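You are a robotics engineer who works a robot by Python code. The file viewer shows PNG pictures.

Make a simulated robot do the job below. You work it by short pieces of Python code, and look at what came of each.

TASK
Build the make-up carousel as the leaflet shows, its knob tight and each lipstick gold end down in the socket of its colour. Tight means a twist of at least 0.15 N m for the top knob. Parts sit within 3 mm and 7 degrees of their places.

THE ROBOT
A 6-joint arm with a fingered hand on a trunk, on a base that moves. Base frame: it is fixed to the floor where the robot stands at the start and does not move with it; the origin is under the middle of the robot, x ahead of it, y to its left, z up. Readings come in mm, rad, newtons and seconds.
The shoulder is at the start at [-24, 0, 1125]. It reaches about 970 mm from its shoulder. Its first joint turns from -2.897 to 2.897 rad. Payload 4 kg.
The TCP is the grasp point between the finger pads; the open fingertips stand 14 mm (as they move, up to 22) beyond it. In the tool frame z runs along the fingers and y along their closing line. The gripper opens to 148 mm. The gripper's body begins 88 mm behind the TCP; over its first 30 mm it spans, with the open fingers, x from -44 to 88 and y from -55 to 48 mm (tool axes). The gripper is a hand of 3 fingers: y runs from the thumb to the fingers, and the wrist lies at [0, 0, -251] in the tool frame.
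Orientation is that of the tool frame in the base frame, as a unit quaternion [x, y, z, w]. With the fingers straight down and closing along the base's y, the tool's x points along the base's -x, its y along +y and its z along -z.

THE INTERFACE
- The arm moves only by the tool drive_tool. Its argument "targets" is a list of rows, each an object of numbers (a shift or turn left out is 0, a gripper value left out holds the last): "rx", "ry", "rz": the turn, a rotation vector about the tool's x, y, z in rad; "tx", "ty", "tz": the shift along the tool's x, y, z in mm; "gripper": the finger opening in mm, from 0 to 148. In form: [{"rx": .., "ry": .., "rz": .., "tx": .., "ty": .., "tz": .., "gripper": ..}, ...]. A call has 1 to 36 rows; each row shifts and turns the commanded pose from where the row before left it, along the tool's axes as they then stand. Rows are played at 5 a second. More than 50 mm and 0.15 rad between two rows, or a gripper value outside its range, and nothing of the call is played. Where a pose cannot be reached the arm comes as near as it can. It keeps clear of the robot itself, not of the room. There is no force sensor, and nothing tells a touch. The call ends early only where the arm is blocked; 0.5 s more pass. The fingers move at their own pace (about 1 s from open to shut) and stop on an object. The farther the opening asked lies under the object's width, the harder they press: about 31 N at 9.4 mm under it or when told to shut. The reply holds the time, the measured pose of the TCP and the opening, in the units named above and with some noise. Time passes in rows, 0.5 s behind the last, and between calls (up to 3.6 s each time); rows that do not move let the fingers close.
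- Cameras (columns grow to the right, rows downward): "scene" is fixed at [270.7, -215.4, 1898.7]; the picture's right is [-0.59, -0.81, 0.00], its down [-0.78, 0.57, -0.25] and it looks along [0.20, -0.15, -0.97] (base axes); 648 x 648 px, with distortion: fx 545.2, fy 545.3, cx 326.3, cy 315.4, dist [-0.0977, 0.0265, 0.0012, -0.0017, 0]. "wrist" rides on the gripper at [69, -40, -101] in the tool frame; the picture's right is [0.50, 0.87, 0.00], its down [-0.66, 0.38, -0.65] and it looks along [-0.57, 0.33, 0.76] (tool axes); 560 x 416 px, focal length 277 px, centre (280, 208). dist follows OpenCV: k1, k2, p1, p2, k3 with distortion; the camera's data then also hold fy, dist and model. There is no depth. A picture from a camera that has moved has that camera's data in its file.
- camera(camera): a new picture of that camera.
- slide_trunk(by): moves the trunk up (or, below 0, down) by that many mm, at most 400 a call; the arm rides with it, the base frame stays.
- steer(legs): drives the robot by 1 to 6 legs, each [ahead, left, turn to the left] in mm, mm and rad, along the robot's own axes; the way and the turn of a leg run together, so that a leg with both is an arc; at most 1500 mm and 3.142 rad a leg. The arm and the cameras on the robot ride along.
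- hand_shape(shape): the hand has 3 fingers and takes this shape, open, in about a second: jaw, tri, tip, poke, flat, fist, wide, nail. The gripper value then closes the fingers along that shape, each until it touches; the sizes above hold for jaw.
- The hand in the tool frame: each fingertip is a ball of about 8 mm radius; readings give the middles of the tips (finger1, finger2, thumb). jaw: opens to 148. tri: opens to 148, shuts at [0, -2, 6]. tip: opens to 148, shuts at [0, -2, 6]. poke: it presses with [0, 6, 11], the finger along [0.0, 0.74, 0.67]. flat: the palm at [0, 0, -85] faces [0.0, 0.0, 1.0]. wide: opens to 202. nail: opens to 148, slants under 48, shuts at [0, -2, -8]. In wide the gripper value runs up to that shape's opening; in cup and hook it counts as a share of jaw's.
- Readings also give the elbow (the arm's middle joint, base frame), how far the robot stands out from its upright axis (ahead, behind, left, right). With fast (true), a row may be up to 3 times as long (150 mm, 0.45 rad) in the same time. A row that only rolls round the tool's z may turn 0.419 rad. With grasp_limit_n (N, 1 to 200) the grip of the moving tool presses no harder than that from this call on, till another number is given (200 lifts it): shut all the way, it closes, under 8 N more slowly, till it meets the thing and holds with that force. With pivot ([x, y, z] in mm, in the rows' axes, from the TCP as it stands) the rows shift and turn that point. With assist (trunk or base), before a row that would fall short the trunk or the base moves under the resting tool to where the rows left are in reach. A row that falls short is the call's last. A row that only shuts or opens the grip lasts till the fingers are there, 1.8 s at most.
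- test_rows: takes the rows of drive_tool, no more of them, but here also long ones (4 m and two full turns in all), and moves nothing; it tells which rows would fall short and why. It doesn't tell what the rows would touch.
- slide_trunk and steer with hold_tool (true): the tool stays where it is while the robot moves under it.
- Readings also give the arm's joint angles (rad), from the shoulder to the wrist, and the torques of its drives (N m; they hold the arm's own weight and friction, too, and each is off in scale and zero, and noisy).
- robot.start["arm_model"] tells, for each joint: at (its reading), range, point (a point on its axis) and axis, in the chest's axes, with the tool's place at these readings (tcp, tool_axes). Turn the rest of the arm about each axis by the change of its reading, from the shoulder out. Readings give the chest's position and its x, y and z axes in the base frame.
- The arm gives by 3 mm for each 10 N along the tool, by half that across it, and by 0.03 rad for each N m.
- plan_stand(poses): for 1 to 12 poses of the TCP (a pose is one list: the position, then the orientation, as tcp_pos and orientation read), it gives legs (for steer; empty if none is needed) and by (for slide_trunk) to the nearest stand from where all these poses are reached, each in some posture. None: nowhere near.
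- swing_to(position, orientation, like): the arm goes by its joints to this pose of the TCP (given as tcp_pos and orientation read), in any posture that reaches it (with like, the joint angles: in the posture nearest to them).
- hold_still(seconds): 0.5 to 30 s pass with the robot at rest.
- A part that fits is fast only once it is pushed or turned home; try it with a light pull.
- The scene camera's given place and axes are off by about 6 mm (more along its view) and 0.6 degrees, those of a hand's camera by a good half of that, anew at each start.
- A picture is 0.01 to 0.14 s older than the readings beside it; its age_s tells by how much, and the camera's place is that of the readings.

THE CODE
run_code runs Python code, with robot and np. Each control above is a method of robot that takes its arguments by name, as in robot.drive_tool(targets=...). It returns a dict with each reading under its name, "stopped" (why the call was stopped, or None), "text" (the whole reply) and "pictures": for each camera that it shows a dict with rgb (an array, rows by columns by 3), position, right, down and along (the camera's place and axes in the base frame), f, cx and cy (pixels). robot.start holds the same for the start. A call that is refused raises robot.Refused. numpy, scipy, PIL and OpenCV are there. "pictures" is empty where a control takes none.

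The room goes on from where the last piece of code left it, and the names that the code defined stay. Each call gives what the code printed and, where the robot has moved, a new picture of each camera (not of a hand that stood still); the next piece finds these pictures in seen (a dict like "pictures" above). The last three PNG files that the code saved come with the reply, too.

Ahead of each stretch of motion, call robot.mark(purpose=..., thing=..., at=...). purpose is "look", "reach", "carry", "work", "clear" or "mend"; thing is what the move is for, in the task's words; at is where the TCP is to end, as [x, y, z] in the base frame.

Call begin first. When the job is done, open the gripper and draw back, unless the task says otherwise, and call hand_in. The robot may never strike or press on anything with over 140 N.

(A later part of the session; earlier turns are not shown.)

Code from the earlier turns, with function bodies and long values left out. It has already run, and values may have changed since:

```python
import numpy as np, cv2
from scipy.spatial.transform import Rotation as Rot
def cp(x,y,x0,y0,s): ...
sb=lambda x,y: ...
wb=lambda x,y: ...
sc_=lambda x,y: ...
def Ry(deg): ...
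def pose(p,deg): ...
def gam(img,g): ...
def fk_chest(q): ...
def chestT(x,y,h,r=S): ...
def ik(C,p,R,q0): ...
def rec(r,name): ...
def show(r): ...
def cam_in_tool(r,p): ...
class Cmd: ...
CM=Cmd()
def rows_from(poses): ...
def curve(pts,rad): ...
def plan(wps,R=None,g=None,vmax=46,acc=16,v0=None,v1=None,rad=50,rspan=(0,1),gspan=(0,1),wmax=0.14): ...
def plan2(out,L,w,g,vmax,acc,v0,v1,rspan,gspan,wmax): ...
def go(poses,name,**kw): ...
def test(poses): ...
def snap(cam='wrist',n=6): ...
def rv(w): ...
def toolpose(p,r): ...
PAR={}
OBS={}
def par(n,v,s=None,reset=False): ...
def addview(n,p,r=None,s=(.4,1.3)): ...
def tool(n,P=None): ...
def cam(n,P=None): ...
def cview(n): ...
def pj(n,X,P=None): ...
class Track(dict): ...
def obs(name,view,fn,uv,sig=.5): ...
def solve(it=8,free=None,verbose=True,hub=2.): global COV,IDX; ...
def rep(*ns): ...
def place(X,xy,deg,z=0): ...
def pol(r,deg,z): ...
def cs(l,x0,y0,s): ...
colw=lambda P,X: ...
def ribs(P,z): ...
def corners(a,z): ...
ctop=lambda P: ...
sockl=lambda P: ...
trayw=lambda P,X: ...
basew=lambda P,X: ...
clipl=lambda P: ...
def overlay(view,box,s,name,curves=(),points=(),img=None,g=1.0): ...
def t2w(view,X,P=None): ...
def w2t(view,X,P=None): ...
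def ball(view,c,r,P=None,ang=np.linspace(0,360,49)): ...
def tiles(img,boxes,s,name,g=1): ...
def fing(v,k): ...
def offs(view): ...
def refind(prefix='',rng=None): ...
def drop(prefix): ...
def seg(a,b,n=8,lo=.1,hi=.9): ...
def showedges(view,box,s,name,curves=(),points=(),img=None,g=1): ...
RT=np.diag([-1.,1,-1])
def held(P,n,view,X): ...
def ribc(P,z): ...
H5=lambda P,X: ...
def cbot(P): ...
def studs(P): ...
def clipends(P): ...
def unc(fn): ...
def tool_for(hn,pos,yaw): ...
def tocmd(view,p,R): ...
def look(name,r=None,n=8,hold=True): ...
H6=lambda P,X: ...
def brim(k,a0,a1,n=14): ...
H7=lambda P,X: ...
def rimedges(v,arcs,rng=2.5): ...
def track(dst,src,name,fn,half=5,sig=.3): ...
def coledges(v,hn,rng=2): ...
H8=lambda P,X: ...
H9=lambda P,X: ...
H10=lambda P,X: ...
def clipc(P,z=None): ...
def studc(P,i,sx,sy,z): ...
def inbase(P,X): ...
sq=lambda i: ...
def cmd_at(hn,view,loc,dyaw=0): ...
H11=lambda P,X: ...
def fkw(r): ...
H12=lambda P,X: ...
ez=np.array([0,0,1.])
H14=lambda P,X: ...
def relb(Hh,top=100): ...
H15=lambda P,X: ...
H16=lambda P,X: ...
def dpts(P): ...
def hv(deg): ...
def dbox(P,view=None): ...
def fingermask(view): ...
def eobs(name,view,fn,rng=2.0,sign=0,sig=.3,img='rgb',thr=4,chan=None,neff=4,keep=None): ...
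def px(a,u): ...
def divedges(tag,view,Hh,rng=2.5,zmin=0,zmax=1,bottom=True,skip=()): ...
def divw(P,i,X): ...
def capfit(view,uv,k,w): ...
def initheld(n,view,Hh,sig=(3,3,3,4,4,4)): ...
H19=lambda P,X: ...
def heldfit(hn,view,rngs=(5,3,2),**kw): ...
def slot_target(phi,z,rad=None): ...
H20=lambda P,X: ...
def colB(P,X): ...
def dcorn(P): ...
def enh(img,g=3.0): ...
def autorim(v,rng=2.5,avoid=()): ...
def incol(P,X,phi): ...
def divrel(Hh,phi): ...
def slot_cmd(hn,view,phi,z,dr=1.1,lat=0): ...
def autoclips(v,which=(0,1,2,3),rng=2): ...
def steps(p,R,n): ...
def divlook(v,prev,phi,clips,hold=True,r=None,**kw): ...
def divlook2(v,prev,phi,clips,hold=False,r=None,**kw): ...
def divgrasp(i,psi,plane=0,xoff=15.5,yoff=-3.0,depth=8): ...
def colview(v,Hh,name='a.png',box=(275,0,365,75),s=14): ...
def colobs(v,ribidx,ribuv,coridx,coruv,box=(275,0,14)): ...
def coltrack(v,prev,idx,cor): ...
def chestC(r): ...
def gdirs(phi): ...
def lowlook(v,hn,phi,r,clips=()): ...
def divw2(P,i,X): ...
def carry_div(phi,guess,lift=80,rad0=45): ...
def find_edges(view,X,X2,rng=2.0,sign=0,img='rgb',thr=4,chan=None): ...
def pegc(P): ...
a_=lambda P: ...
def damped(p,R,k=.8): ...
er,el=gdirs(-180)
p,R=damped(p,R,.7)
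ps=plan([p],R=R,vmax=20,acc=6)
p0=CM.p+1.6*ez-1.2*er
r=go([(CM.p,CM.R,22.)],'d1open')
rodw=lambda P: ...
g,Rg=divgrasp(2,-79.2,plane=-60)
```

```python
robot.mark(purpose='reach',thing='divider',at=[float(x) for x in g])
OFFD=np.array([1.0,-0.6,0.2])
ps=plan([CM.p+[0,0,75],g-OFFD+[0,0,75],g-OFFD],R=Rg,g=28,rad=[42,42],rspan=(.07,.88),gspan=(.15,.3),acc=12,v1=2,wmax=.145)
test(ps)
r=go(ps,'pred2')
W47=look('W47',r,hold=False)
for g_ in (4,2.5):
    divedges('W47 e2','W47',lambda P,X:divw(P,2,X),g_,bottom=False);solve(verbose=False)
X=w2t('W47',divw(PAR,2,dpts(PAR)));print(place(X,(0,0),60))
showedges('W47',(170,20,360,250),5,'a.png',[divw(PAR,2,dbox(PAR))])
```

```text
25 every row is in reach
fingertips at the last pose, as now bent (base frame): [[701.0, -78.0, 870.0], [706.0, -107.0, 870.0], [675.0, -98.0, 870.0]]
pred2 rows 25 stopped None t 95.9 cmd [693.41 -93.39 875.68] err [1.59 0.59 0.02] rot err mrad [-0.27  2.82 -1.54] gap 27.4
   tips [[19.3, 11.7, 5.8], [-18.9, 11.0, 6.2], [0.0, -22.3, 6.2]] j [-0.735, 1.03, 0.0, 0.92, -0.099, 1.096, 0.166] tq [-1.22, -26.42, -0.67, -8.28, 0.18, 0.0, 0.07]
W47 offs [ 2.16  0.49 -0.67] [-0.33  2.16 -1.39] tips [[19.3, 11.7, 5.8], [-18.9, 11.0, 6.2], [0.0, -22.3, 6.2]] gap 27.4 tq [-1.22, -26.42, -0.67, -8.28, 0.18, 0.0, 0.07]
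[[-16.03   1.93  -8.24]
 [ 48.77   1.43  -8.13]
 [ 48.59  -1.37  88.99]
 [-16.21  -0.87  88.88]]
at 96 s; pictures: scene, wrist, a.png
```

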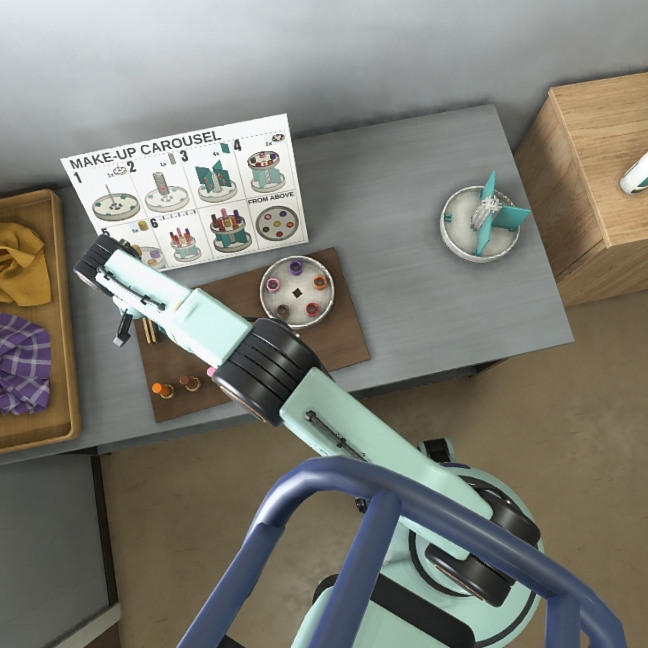

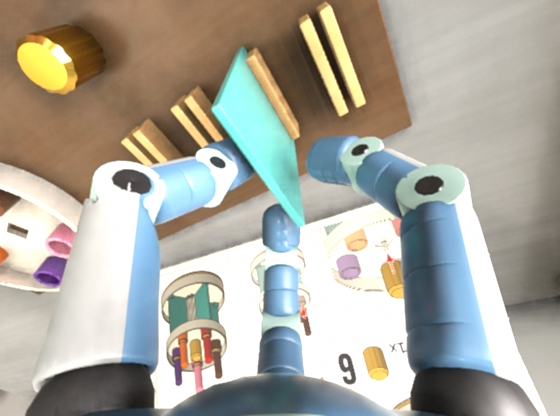

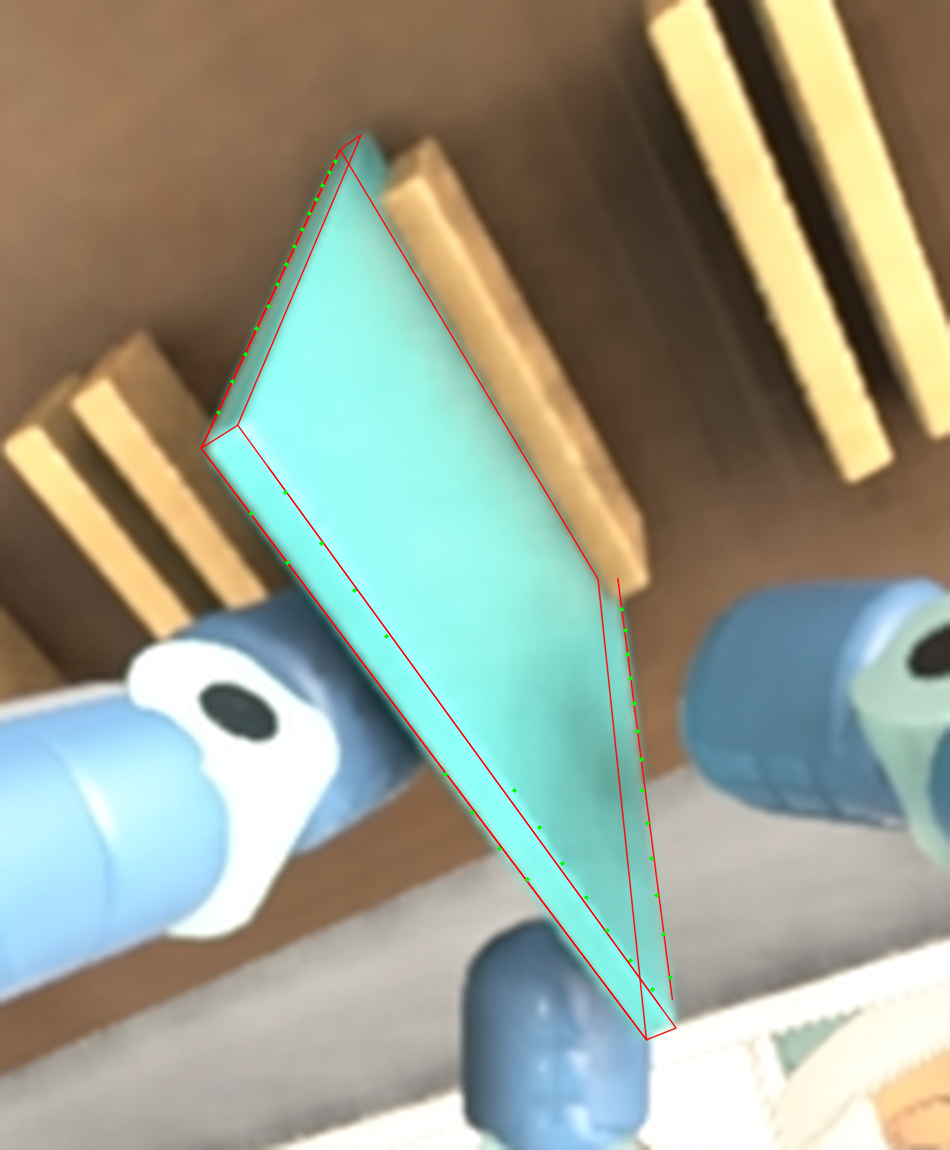

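```python
p=CM.p+CM.R.apply(place([0,-.7,0],(0,0),-60)[0])
r=go([(p,CM.R,16.),(p,CM.R,0.),(p,CM.R,None),(p,CM.R,None)],'d2close')
W48=look('W48',r,hold=False)
def held(P,n,view,X):
    h=P[n];X=np.atleast_2d(np.array(X,float))@RT.T@rv(np.radians(h[3:])).T+h[:3]
    return t2w(view,place(X,(0,0),HPL.get(n,0)),P)
HPL={}
def tool_for(hn,pos,yaw):
    h=PAR[hn];Z=Rot.from_euler('z',HPL.get(hn,0),degrees=True).as_matrix();Rh=Z@rv(np.radians(h[3:]))@RT;Rp=Rot.from_euler('z',yaw,degrees=True).as_matrix()
    R=Rp@Rh.T;return np.array(pos)-R@(Z@h[:3]),Rot.from_matrix(R)
for k in range(48,60): HPL[f'h{k}']=-60
par('h48',[16,0,89,1.2,0,0],(3,3,2,4,4,4));H48=heldfit('h48','W48',(5,3,2),bottom=False);print(PAR['h48'])
showedges('W48',(170,20,360,250),4.5,'a.png',[H48(PAR,dbox(PAR))])
```

```text
d2close rows 4 stopped None t 97.6 cmd [693.18 -94.05 875.68] err [ 1.32 -0.35 -0.68] rot err mrad [-0.27  2.82 -1.54] gap 10.2
   tips [[9.4, 4.6, 2.8], [-4.0, 1.5, 3.9], [0.0, -9.3, 3.9]] j [-0.733, 1.026, 0.0, 0.927, -0.099, 1.093, 0.166] tq [-1.9, -26.08, -0.76, -8.79, 0.21, -0.02, 0.02]
W48 offs [ 1.74 -0.66 -0.17] [ 0.03  1.49 -2.47] tips [[9.4, 4.6, 2.8], [-4.0, 1.5, 3.9], [0.0, -9.3, 3.9]] gap 10.2 tq [-1.9, -26.08, -0.76, -8.79, 0.21, -0.02, 0.02]
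[14.29 -1.49 85.35  3.24 -1.25 -2.47]
at 98 s; pictures: scene, wrist, a.png
```

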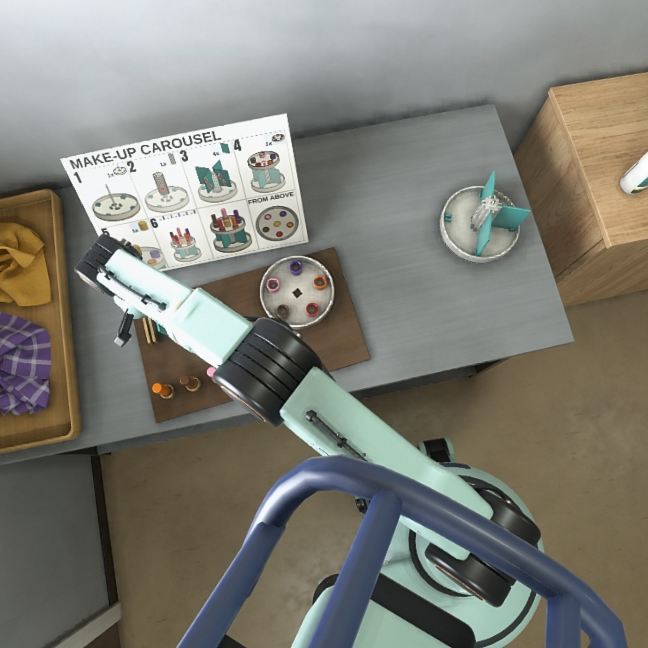

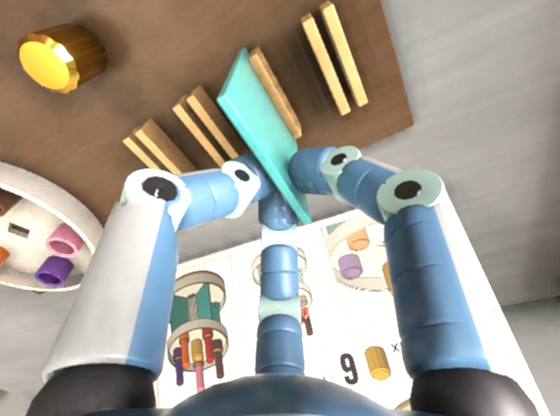

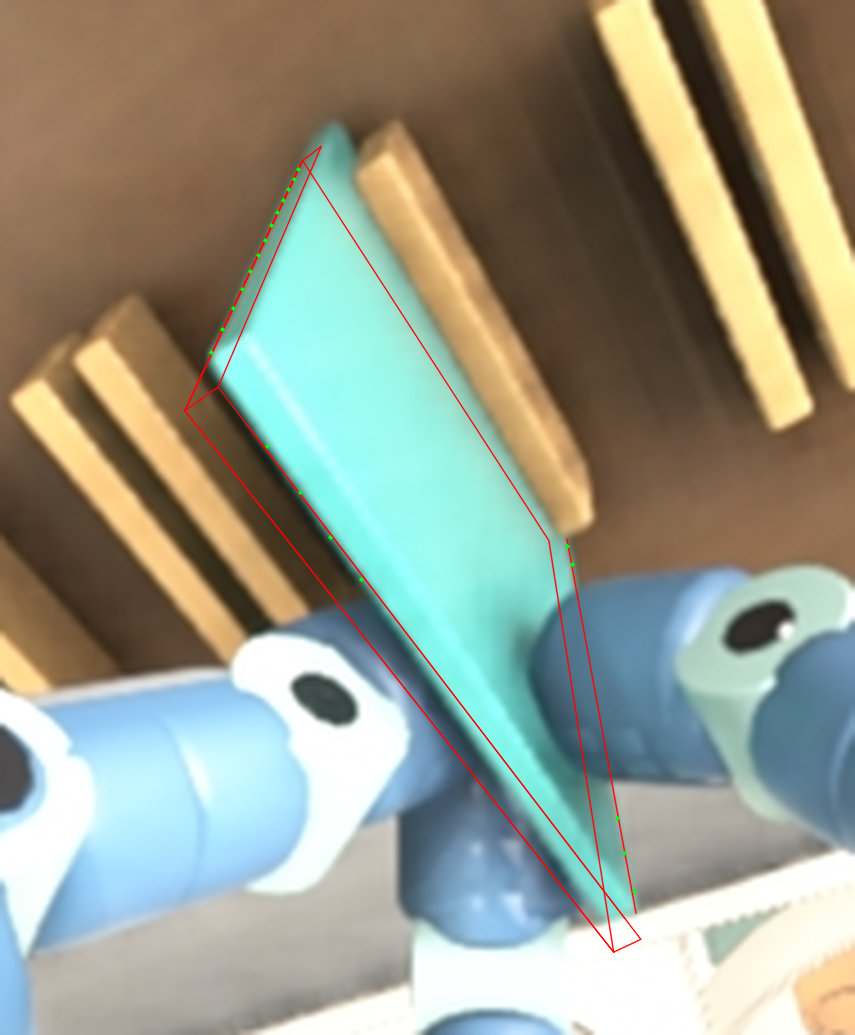

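```python
drop('W48 h');par('h48',[16,1,89,2.2,0,0],(3,3,1,4,4,4),True)
def dcornM(P): return dcorn(P)*[1,-1,1]
obs('W48 dc','W48',lambda P:H48(P,dcornM(P)[[0,2,3,4,5]]),cs([(335,120),(243,335),(208,357),(636,912),(608,925)],170,20,4.5),.7)
solve(free=['h48'],verbose=False);print(PAR['h48']);OBS.pop('W48 dc')
HPL['hg']=-60
ps=carry_div(90,[15,2.5,89.5,1.0,-1,0],90,45);test(ps)
r=go(ps,'d2carry')
W49=look('W49',r,hold=True);par('h49',PAR['hg'],(3,3,2,4,4,4))
autorim('W49');solve(free=['vt_W49','vr_W49'],verbose=False);H49=lambda P,X:held(P,'h49','W49',X)
showedges('W49',(140,0,365,240),5,'b.png',[H49(PAR,dbox(PAR))],img=W49['dark'])
```

```text
[15.56  0.14 87.96  3.19 -1.46 -0.26]
20 every row is in reach
fingertips at the last pose, as now bent (base frame): [[508.0, -707.0, 990.0], [520.0, -715.0, 989.0], [514.0, -723.0, 989.0]]
d2carry rows 20 stopped None t 102.0 cmd [ 515.55 -714.15  992.01] err [ 1.35 -0.15  0.19] rot err mrad [-1.19 -2.35 -2.39] gap 9.7
   tips [[8.9, 4.9, 2.7], [-4.0, 1.5, 3.9], [0.6, -6.7, 3.5]] j [0.307, 0.696, 0.0, 1.178, 0.026, 1.159, -2.04] tq [1.07, -23.92, -0.82, -8.34, 0.01, 0.03, 0.09]
W49 offs [ 1.38 -0.01  0.44] [-1.29 -1.25 -2.48] tips [[8.9, 4.9, 2.7], [-4.0, 1.5, 3.9], [0.6, -6.7, 3.5]] gap 9.7 tq [1.45, -23.69, -1.07, -8.69, 0.06, 0.05, 0.08]
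at 103 s; pictures: scene, wrist, b.png
```

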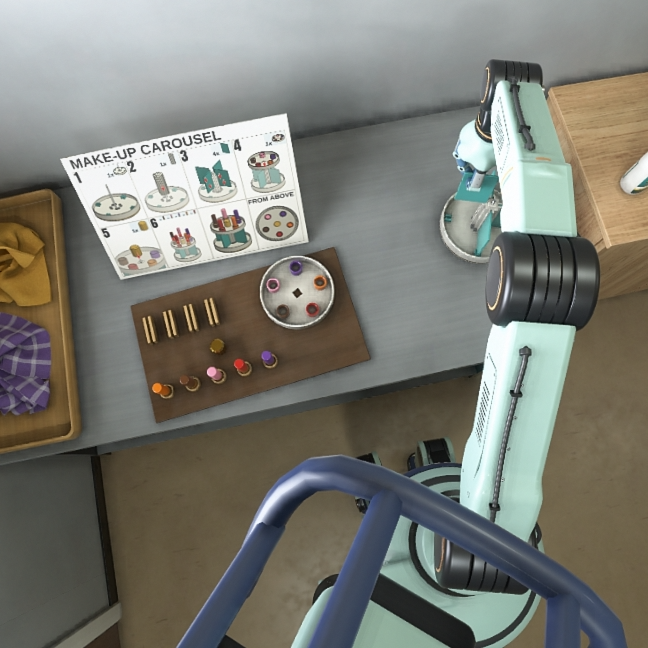

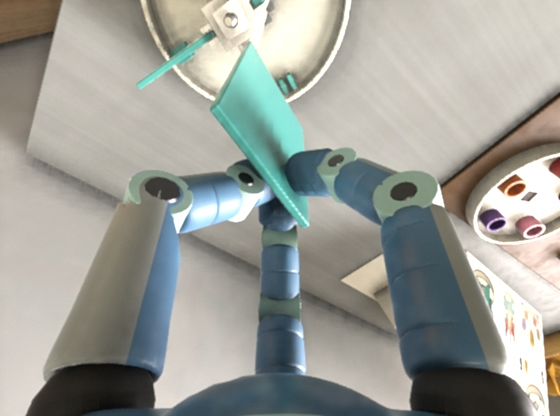

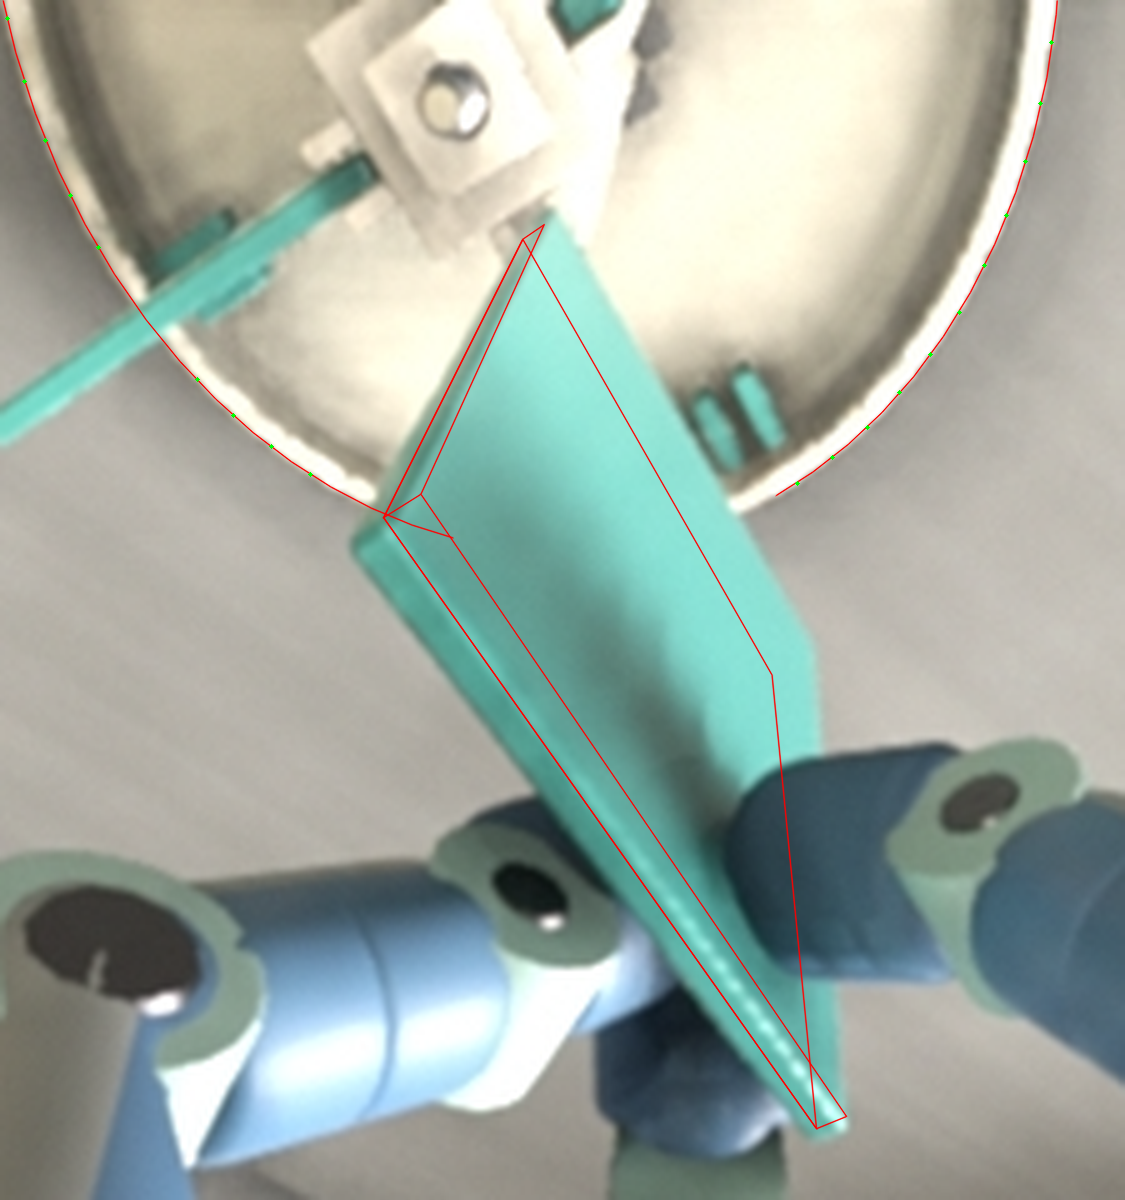

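```python
obs('W49 dc','W49',lambda P:H49(P,dcornM(P)),cs([(555,207),(815,648),(388,523),(350,545),(849,1125),(818,1140)],140,0,5),.8)
solve(free=['h49'],verbose=False);heldfit('h49','W49',(2.5,2));autoclips('W49',(1,));solve(verbose=False);print(PAR['h49']);divrel(H49,90)
showedges('W49',(140,0,365,240),5,'b.png',[H49(PAR,dbox(PAR))],img=W49['dark'])
colview('W49',H49,box=(195,0,285,75))
```

```text
[16.11  6.11 87.54 -2.06 -0.46 -2.01]
   inner foot [ 13.85   2.64 106.74] [0.32 0.3  0.65]
   outer foot [ 79.16   4.46 106.19] [0.31 0.23 0.65]
   inner top [ 14.87  -2.46 203.86] [0.36 0.36 0.57]
at 103 s; pictures: b.png, a.png
```

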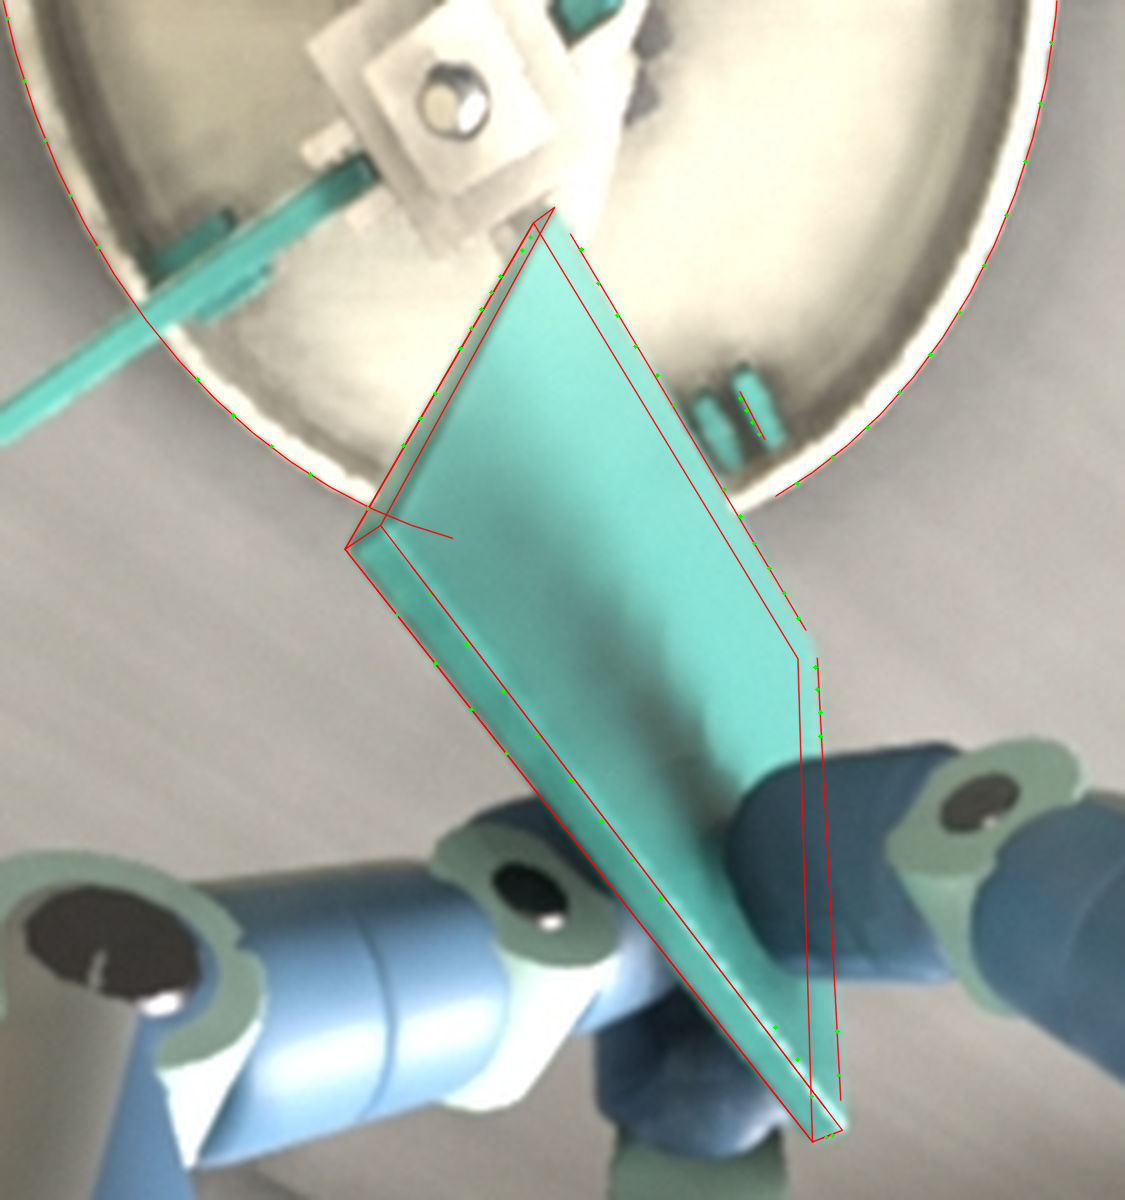

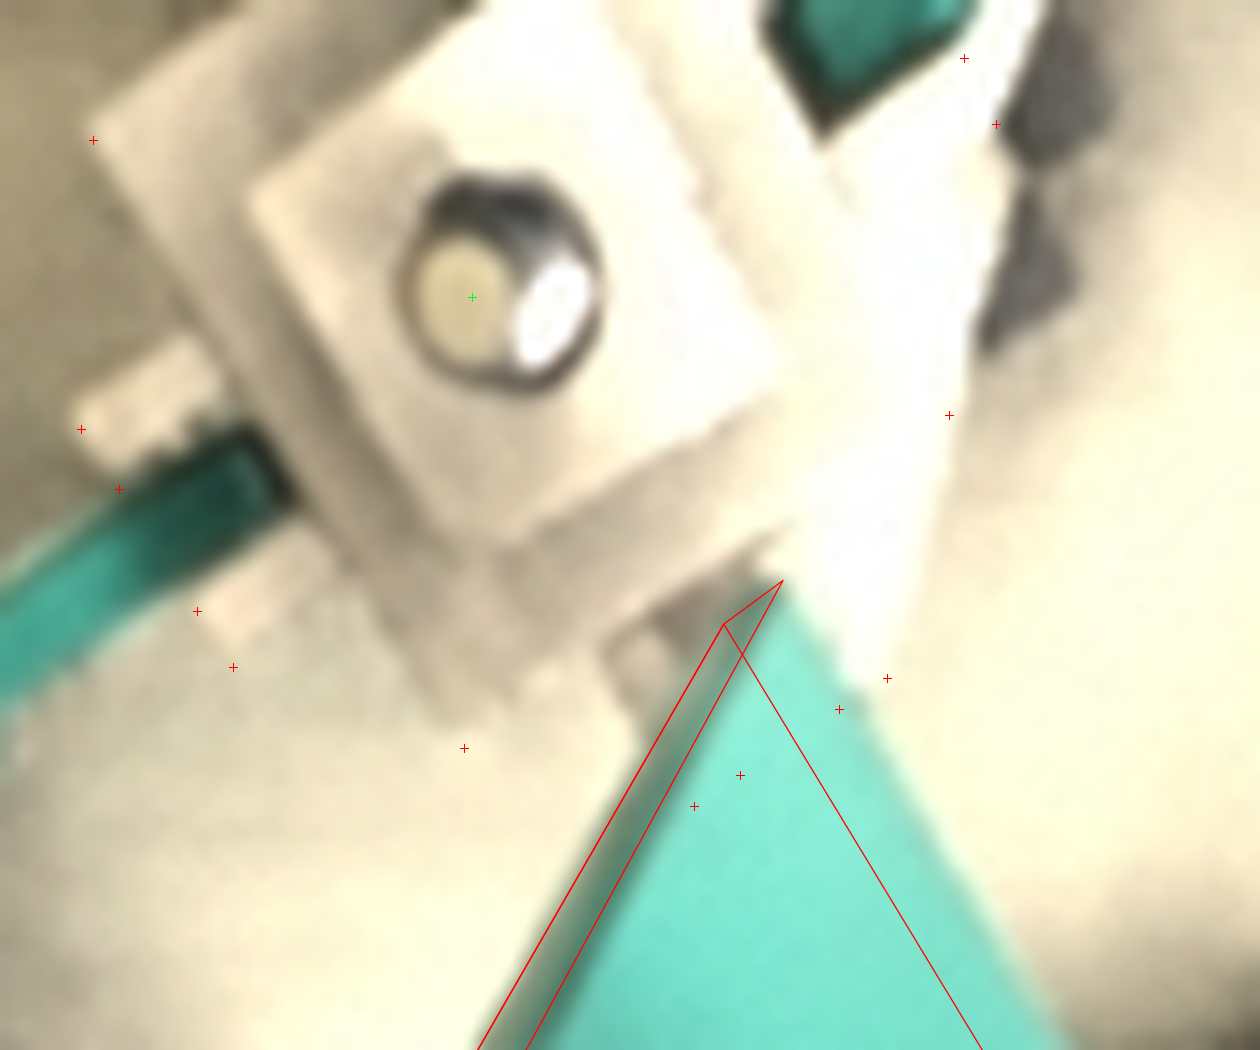

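```python
drop('W41 colobs');drop('W42 coltrk')
obs('W49 colobs','W49',lambda P:colB(P,np.r_[ribc(P,P['cH'][0])[[11,10,9,8]],corners(P['ca'][0],P['cH'][0])[[3,2]],pegc(P)[[3,2,1]],[[P['cw'][0]+P['crt'][0],P['ca'][0],P['cH'][0]]]]),cs([(72,415),(115,478),(193,603),(235,655),(85,128),(457,737),(245,200),(478,568),(790,375),(597,650)],195,0,14),.5)
obs('W49 rod','W49',lambda P:rodw(P)[1],cp(465,300,195,0,14),.4)
solve(verbose=False);rep('colb');divrel(H49,90)
p,R=damped(*slot_cmd('h49','W49',90,102.8,1.8),.85);print(p-CM.p,(R*CM.R.inv()).as_rotvec())
r=go(steps(p,R,3),'d2align')
W50,H50=divlook('W50','W49',90,(1,),hold=False,r=r)
cfe=lambda P:colB(P,np.r_[corners(P['ca'][0],P['cH'][0])[[3]],pegc(P)[[3]],ribc(P,P['cH'][0])[[11]],[[P['ca'][0],0,P['cH'][0]]]])
track('W50','W49','W50 coltrk',cfe,half=4,sig=.35)
solve(verbose=False);print(PAR['h50']);divrel(H50,90)
colview('W50',H50,box=(195,0,285,75))
```

```text
colb [ 0.02  0.17 -0.03  0.14 -0.58] +- [0.33 0.33 0.32 0.32 0.38]
   inner foot [ 14.09   2.53 106.51] [0.2  0.24 0.62]
   outer foot [ 79.19   4.53 105.95] [0.26 0.2  0.62]
   inner top [ 15.14  -2.51 203.68] [0.2  0.26 0.55]
[-0.62 -0.02 -2.98] [-0.03 -0.04 -0.03]
d2align rows 3 stopped None t 103.5 cmd [ 514.93 -714.17  989.03] err [0.37 0.07 0.67] rot err mrad [ 1.1  -1.26 -5.98] gap 9.7
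   tips [[8.9, 4.9, 2.7], [-4.0, 1.5, 3.9], [0.6, -6.7, 3.5]] j [0.311, 0.663, 0.0, 1.25, 0.033, 1.073, -2.016] tq [1.76, -22.79, -0.82, -8.64, 0.06, 0.11, 0.04]
W50 offs [1.12 0.37 0.55] [-0.15 -0.49 -5.88] tips [[8.9, 4.9, 2.7], [-4.0, 1.5, 3.9], [0.6, -6.7, 3.5]] gap 9.7 tq [1.76, -22.79, -0.82, -8.64, 0.06, 0.11, 0.04]
[16.41  6.24 87.51 -2.13 -0.24 -2.12]
   inner foot [ 14.04   0.16 103.27] [0.23 0.28 0.63]
   outer foot [ 79.12   0.35 102.93] [0.27 0.21 0.63]
   inner top [ 14.56  -0.46 200.64] [0.23 0.31 0.56]
at 104 s; pictures: scene, wrist, a.png
```

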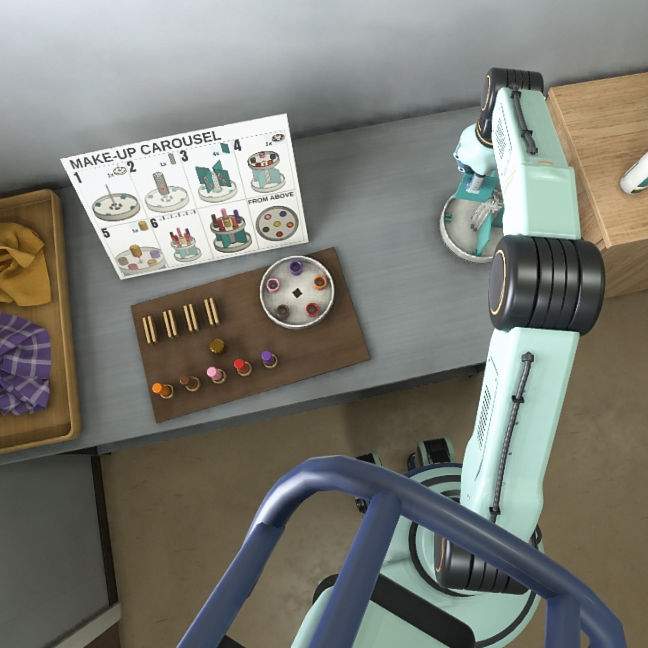

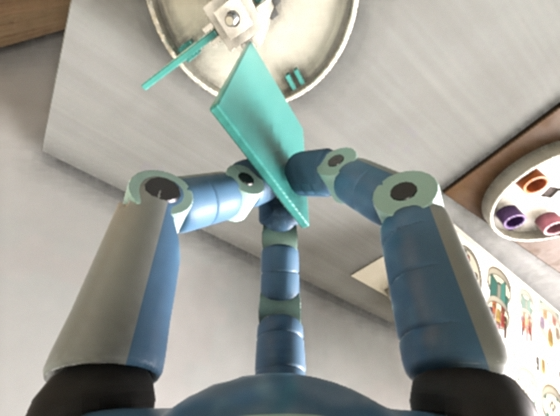

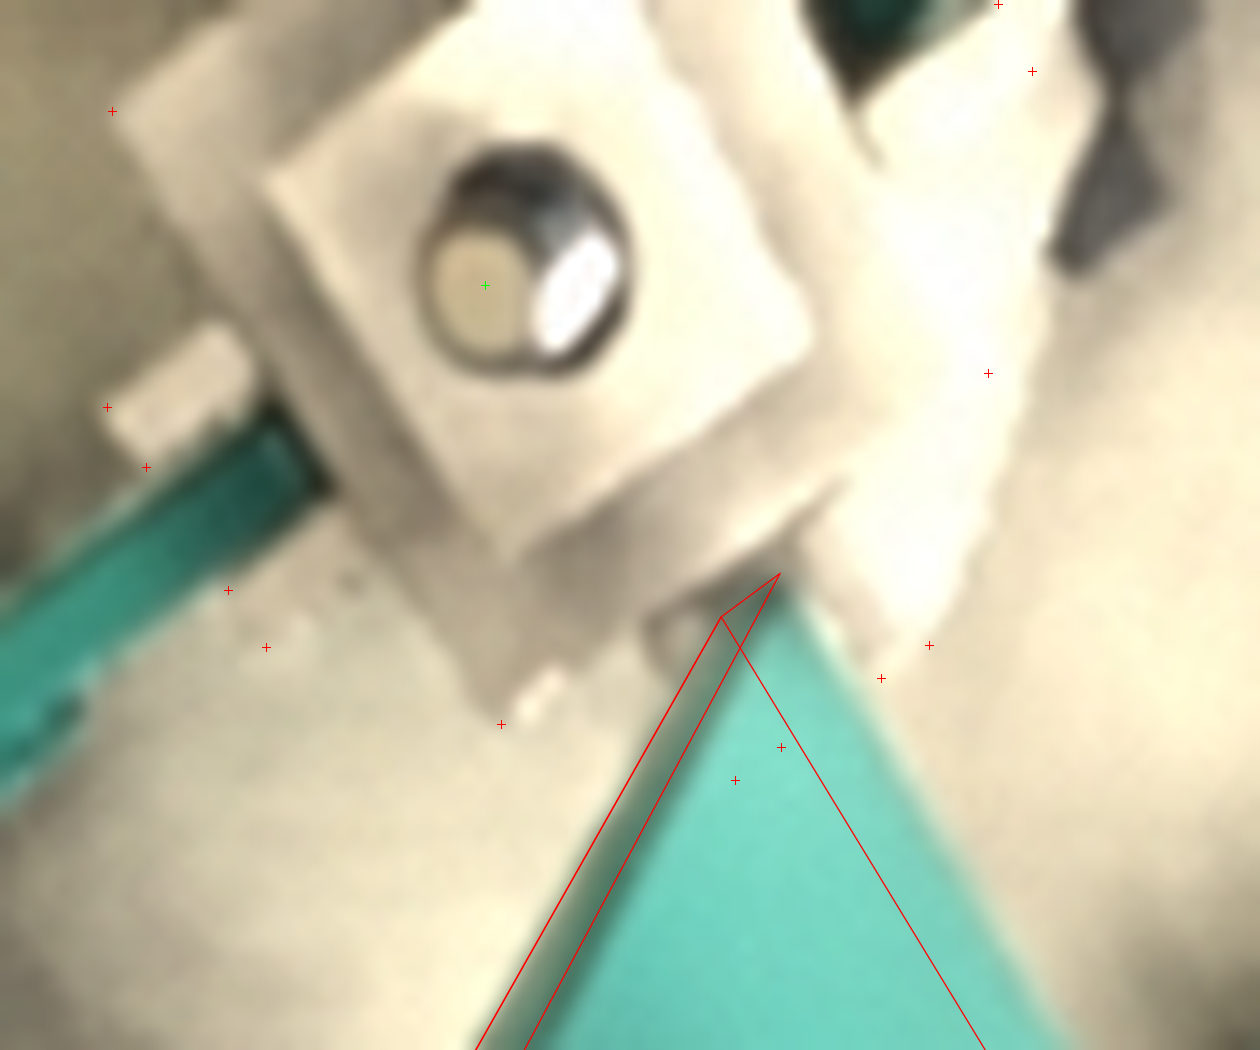

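```python
er,el=gdirs(90)
p0=CM.p+0.5*er
r=go([(p0-z*ez,CM.R,None) for z in (1.5,3.5,6,9)],'d2start')
W51,H51=divlook('W51','W50',90,(1,),hold=False,r=r)
solve(verbose=False);print(PAR['h51']);divrel(H51,90)
colview('W51',H51,box=(195,0,285,75))
```

```text
d2start rows 4 stopped None t 104.7 cmd [ 515.28 -713.82  980.03] err [ 1.02 -0.88  0.97] rot err mrad [-0.31  3.02 -4.07] gap 9.7
   tips [[8.9, 4.9, 2.7], [-4.0, 1.5, 3.9], [0.6, -6.7, 3.5]] j [0.309, 0.674, 0.0, 1.255, 0.033, 1.056, -2.014] tq [1.34, -22.94, -0.52, -8.2, 0.12, 0.0, 0.04]
W51 offs [ 1.26 -0.43  0.16] [-0.56  1.66 -5.26] tips [[8.9, 4.9, 2.7], [-4.0, 1.5, 3.9], [0.6, -6.7, 3.5]] gap 9.7 tq [1.34, -22.94, -0.52, -8.2, 0.12, 0.0, 0.04]
[16.47  6.29 87.34 -2.11 -0.23 -2.1 ]
   inner foot [14.46 -0.48 94.41] [0.32 0.32 0.64]
   outer foot [79.53 -0.24 94.01] [0.32 0.23 0.64]
   inner top [ 15.07  -1.11 191.83] [0.34 0.37 0.57]
at 105 s; pictures: scene, wrist, a.png
```

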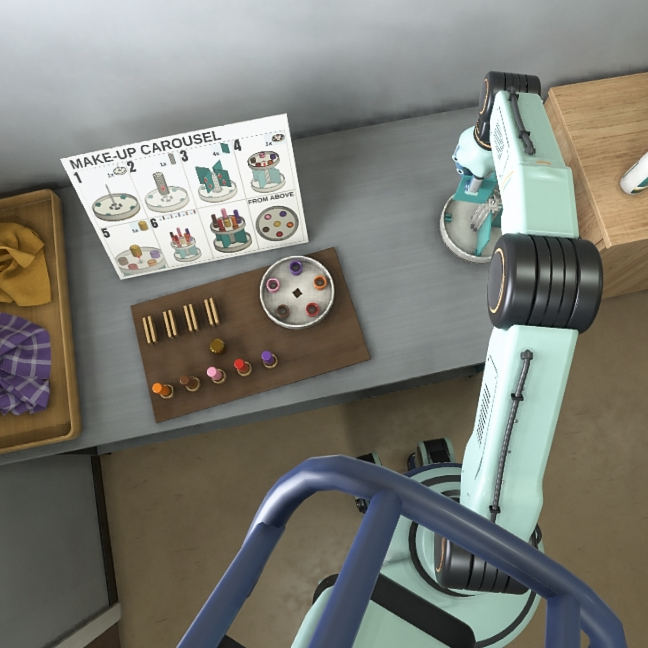

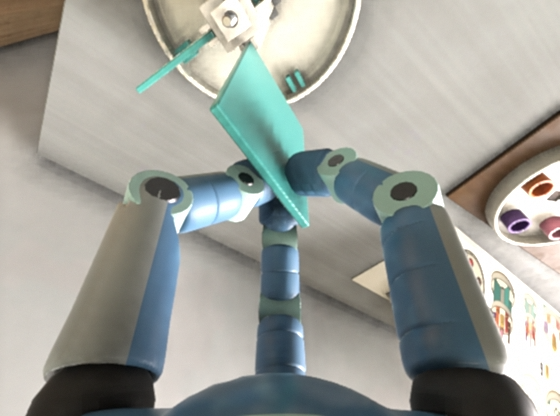

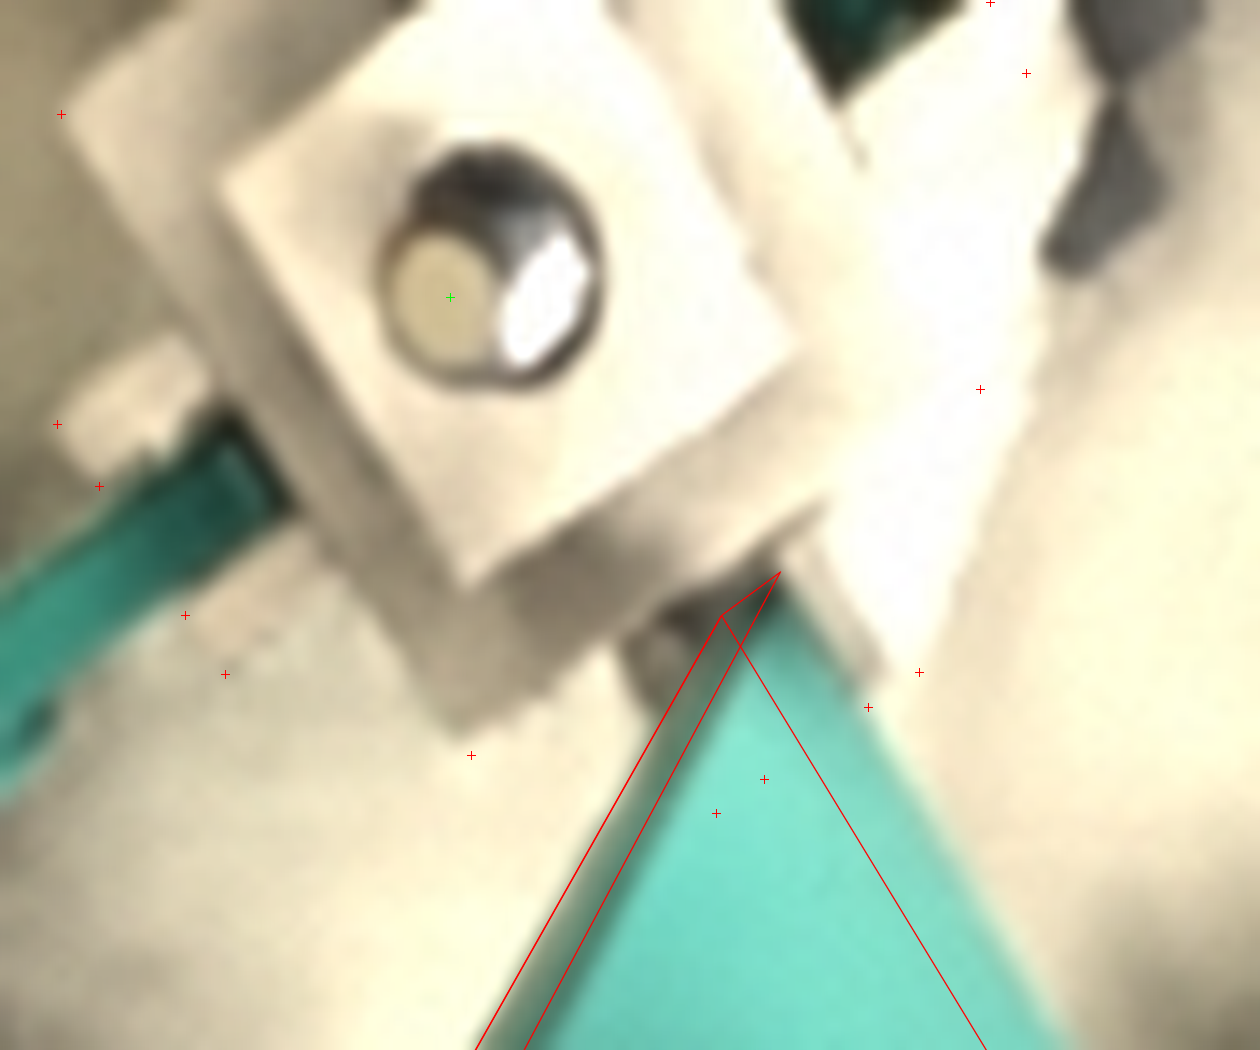

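```python
p,R=slot_cmd('h51','W51',90,11,1.3);p,R=damped(p,R,.7);print(p,p-CM.p)
robot.mark(purpose='carry',thing='divider',at=[round(float(x),1) for x in p])
r=go(plan([p],R=R,vmax=20,acc=6),'d4slide')
Hh=lowlook('W52','h51',90,r)
```

```text
[ 514.38 -713.86  896.95] [ -0.9   -0.04 -83.08]
d4slide rows 7 stopped None t 106.4 cmd [ 514.38 -713.86  896.95] err [-0.38 -1.14  1.45] rot err mrad [-3.29  3.06 -0.8 ] gap 9.7
   tips [[8.9, 4.9, 2.7], [-4.0, 1.5, 3.9], [0.6, -6.7, 3.5]] j [0.305, 0.778, 0.0, 1.312, 0.037, 0.888, -2.019] tq [1.43, -23.84, -0.7, -7.7, 0.07, -0.04, 0.08]
W52 offs [ 0.09 -1.4   1.14] [-3.55  3.58 -0.66] tips [[8.9, 4.9, 2.7], [-4.0, 1.5, 3.9], [0.6, -6.7, 3.5]] gap 9.7 tq [1.43, -23.84, -0.7, -7.7, 0.07, -0.04, 0.08]
[16.57  6.42 87.48 -2.23 -0.26 -2.5 ]
   inner foot [13.15 -0.23 11.49] [0.42 0.38 0.55]
   outer foot [78.1   0.46 11.31] [0.31 0.23 0.58]
   inner top [ 13.3   -0.58 108.9 ] [0.42 0.32 0.47]
at 106 s; pictures: scene, wrist, b.png
```

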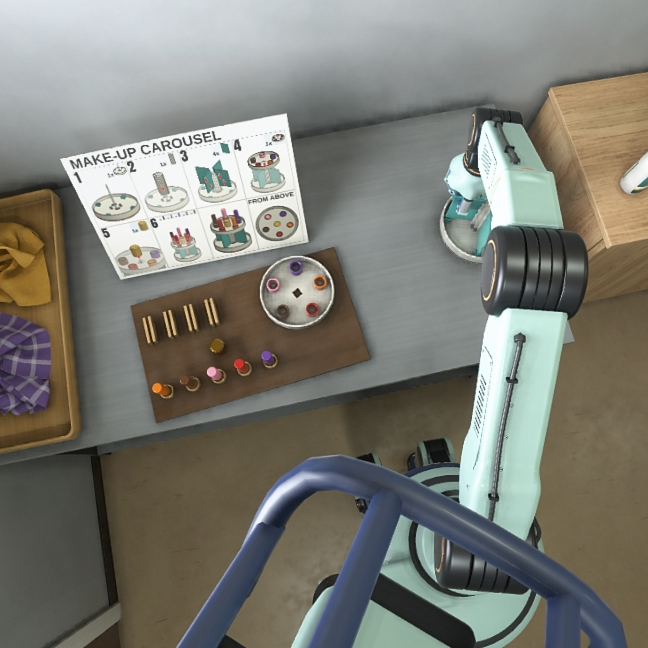

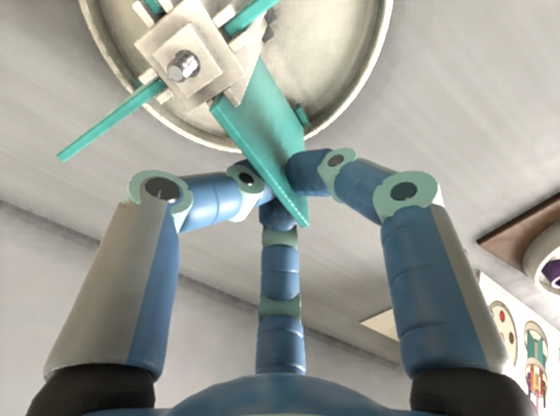

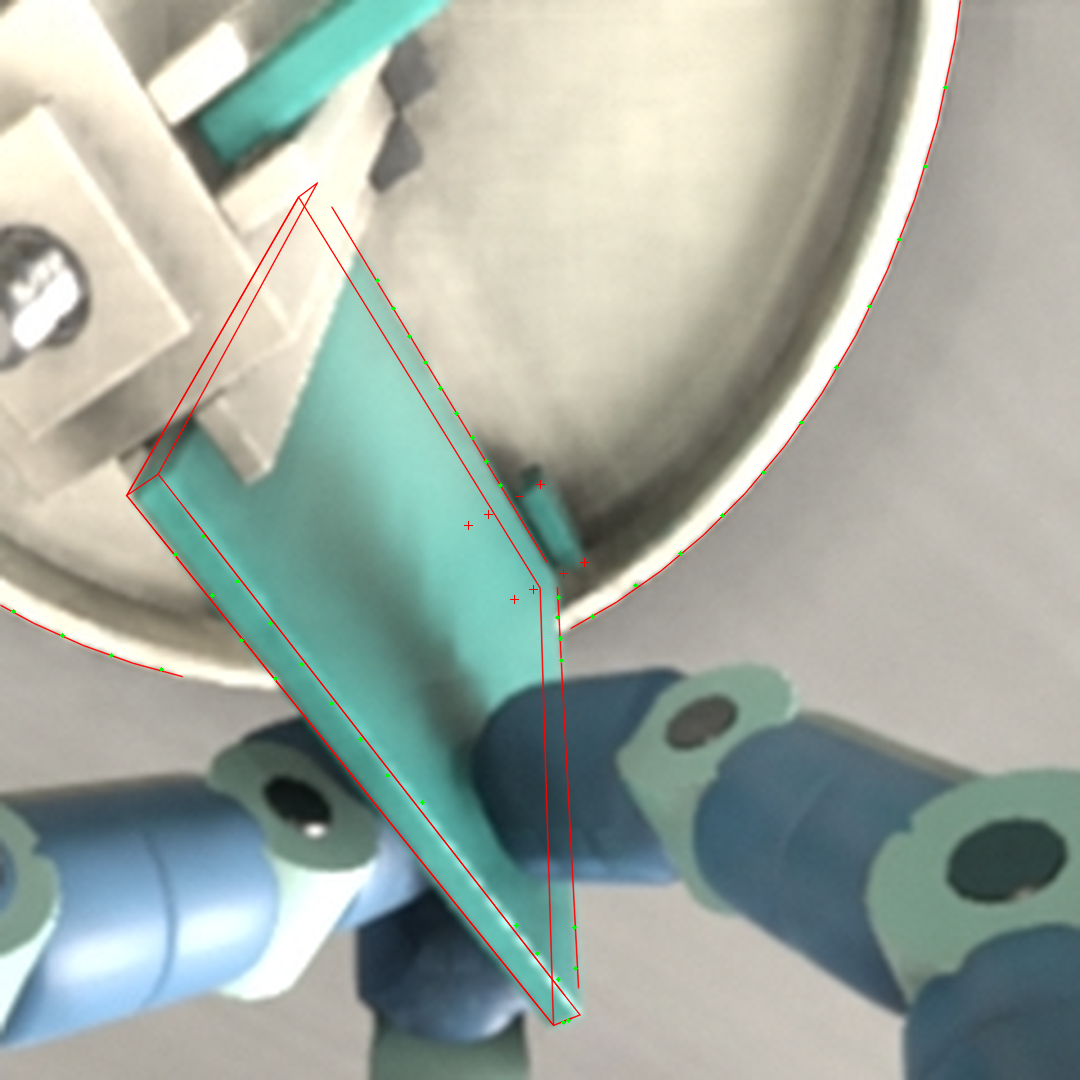

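```python
er,el=gdirs(90)
p0=CM.p+er*.3-el*.25
poses=[(p0-ez*d,CM.R,None) for d in (2,5.5,9,11.3,12.2)]
robot.mark(purpose='carry',thing='divider',at=[round(float(x),1) for x in poses[-1][0]])
r=go(poses,'d4seat')
Hh=lowlook('W53','h52',90,r)
```

```text
d4seat rows 5 stopped None t 107.6 cmd [ 514.77 -713.82  884.75] err [-0.77 -1.08  0.85] rot err mrad [-3.32  3.08  1.18] gap 9.8
   tips [[8.9, 4.9, 2.7], [-4.0, 1.5, 3.9], [0.6, -6.7, 3.5]] j [0.305, 0.796, 0.0, 1.318, 0.037, 0.867, -2.019] tq [1.36, -23.44, -0.94, -7.6, 0.13, -0.02, 0.06]
W53 offs [ 0.06 -1.22  0.71] [-3.31  3.12  0.49] tips [[8.9, 4.9, 2.7], [-4.0, 1.5, 3.9], [0.6, -6.7, 3.5]] gap 9.8 tq [1.36, -23.44, -0.94, -7.6, 0.13, -0.02, 0.06]
[16.68  6.51 87.53 -2.31 -0.18 -2.39]
   inner foot [13.23 -0.03 -0.55] [0.44 0.41 0.53]
   outer foot [78.16  0.6  -0.83] [0.31 0.22 0.57]
   inner top [13.53 -0.5  96.93] [0.42 0.31 0.45]
at 108 s; pictures: scene, wrist, b.png
```

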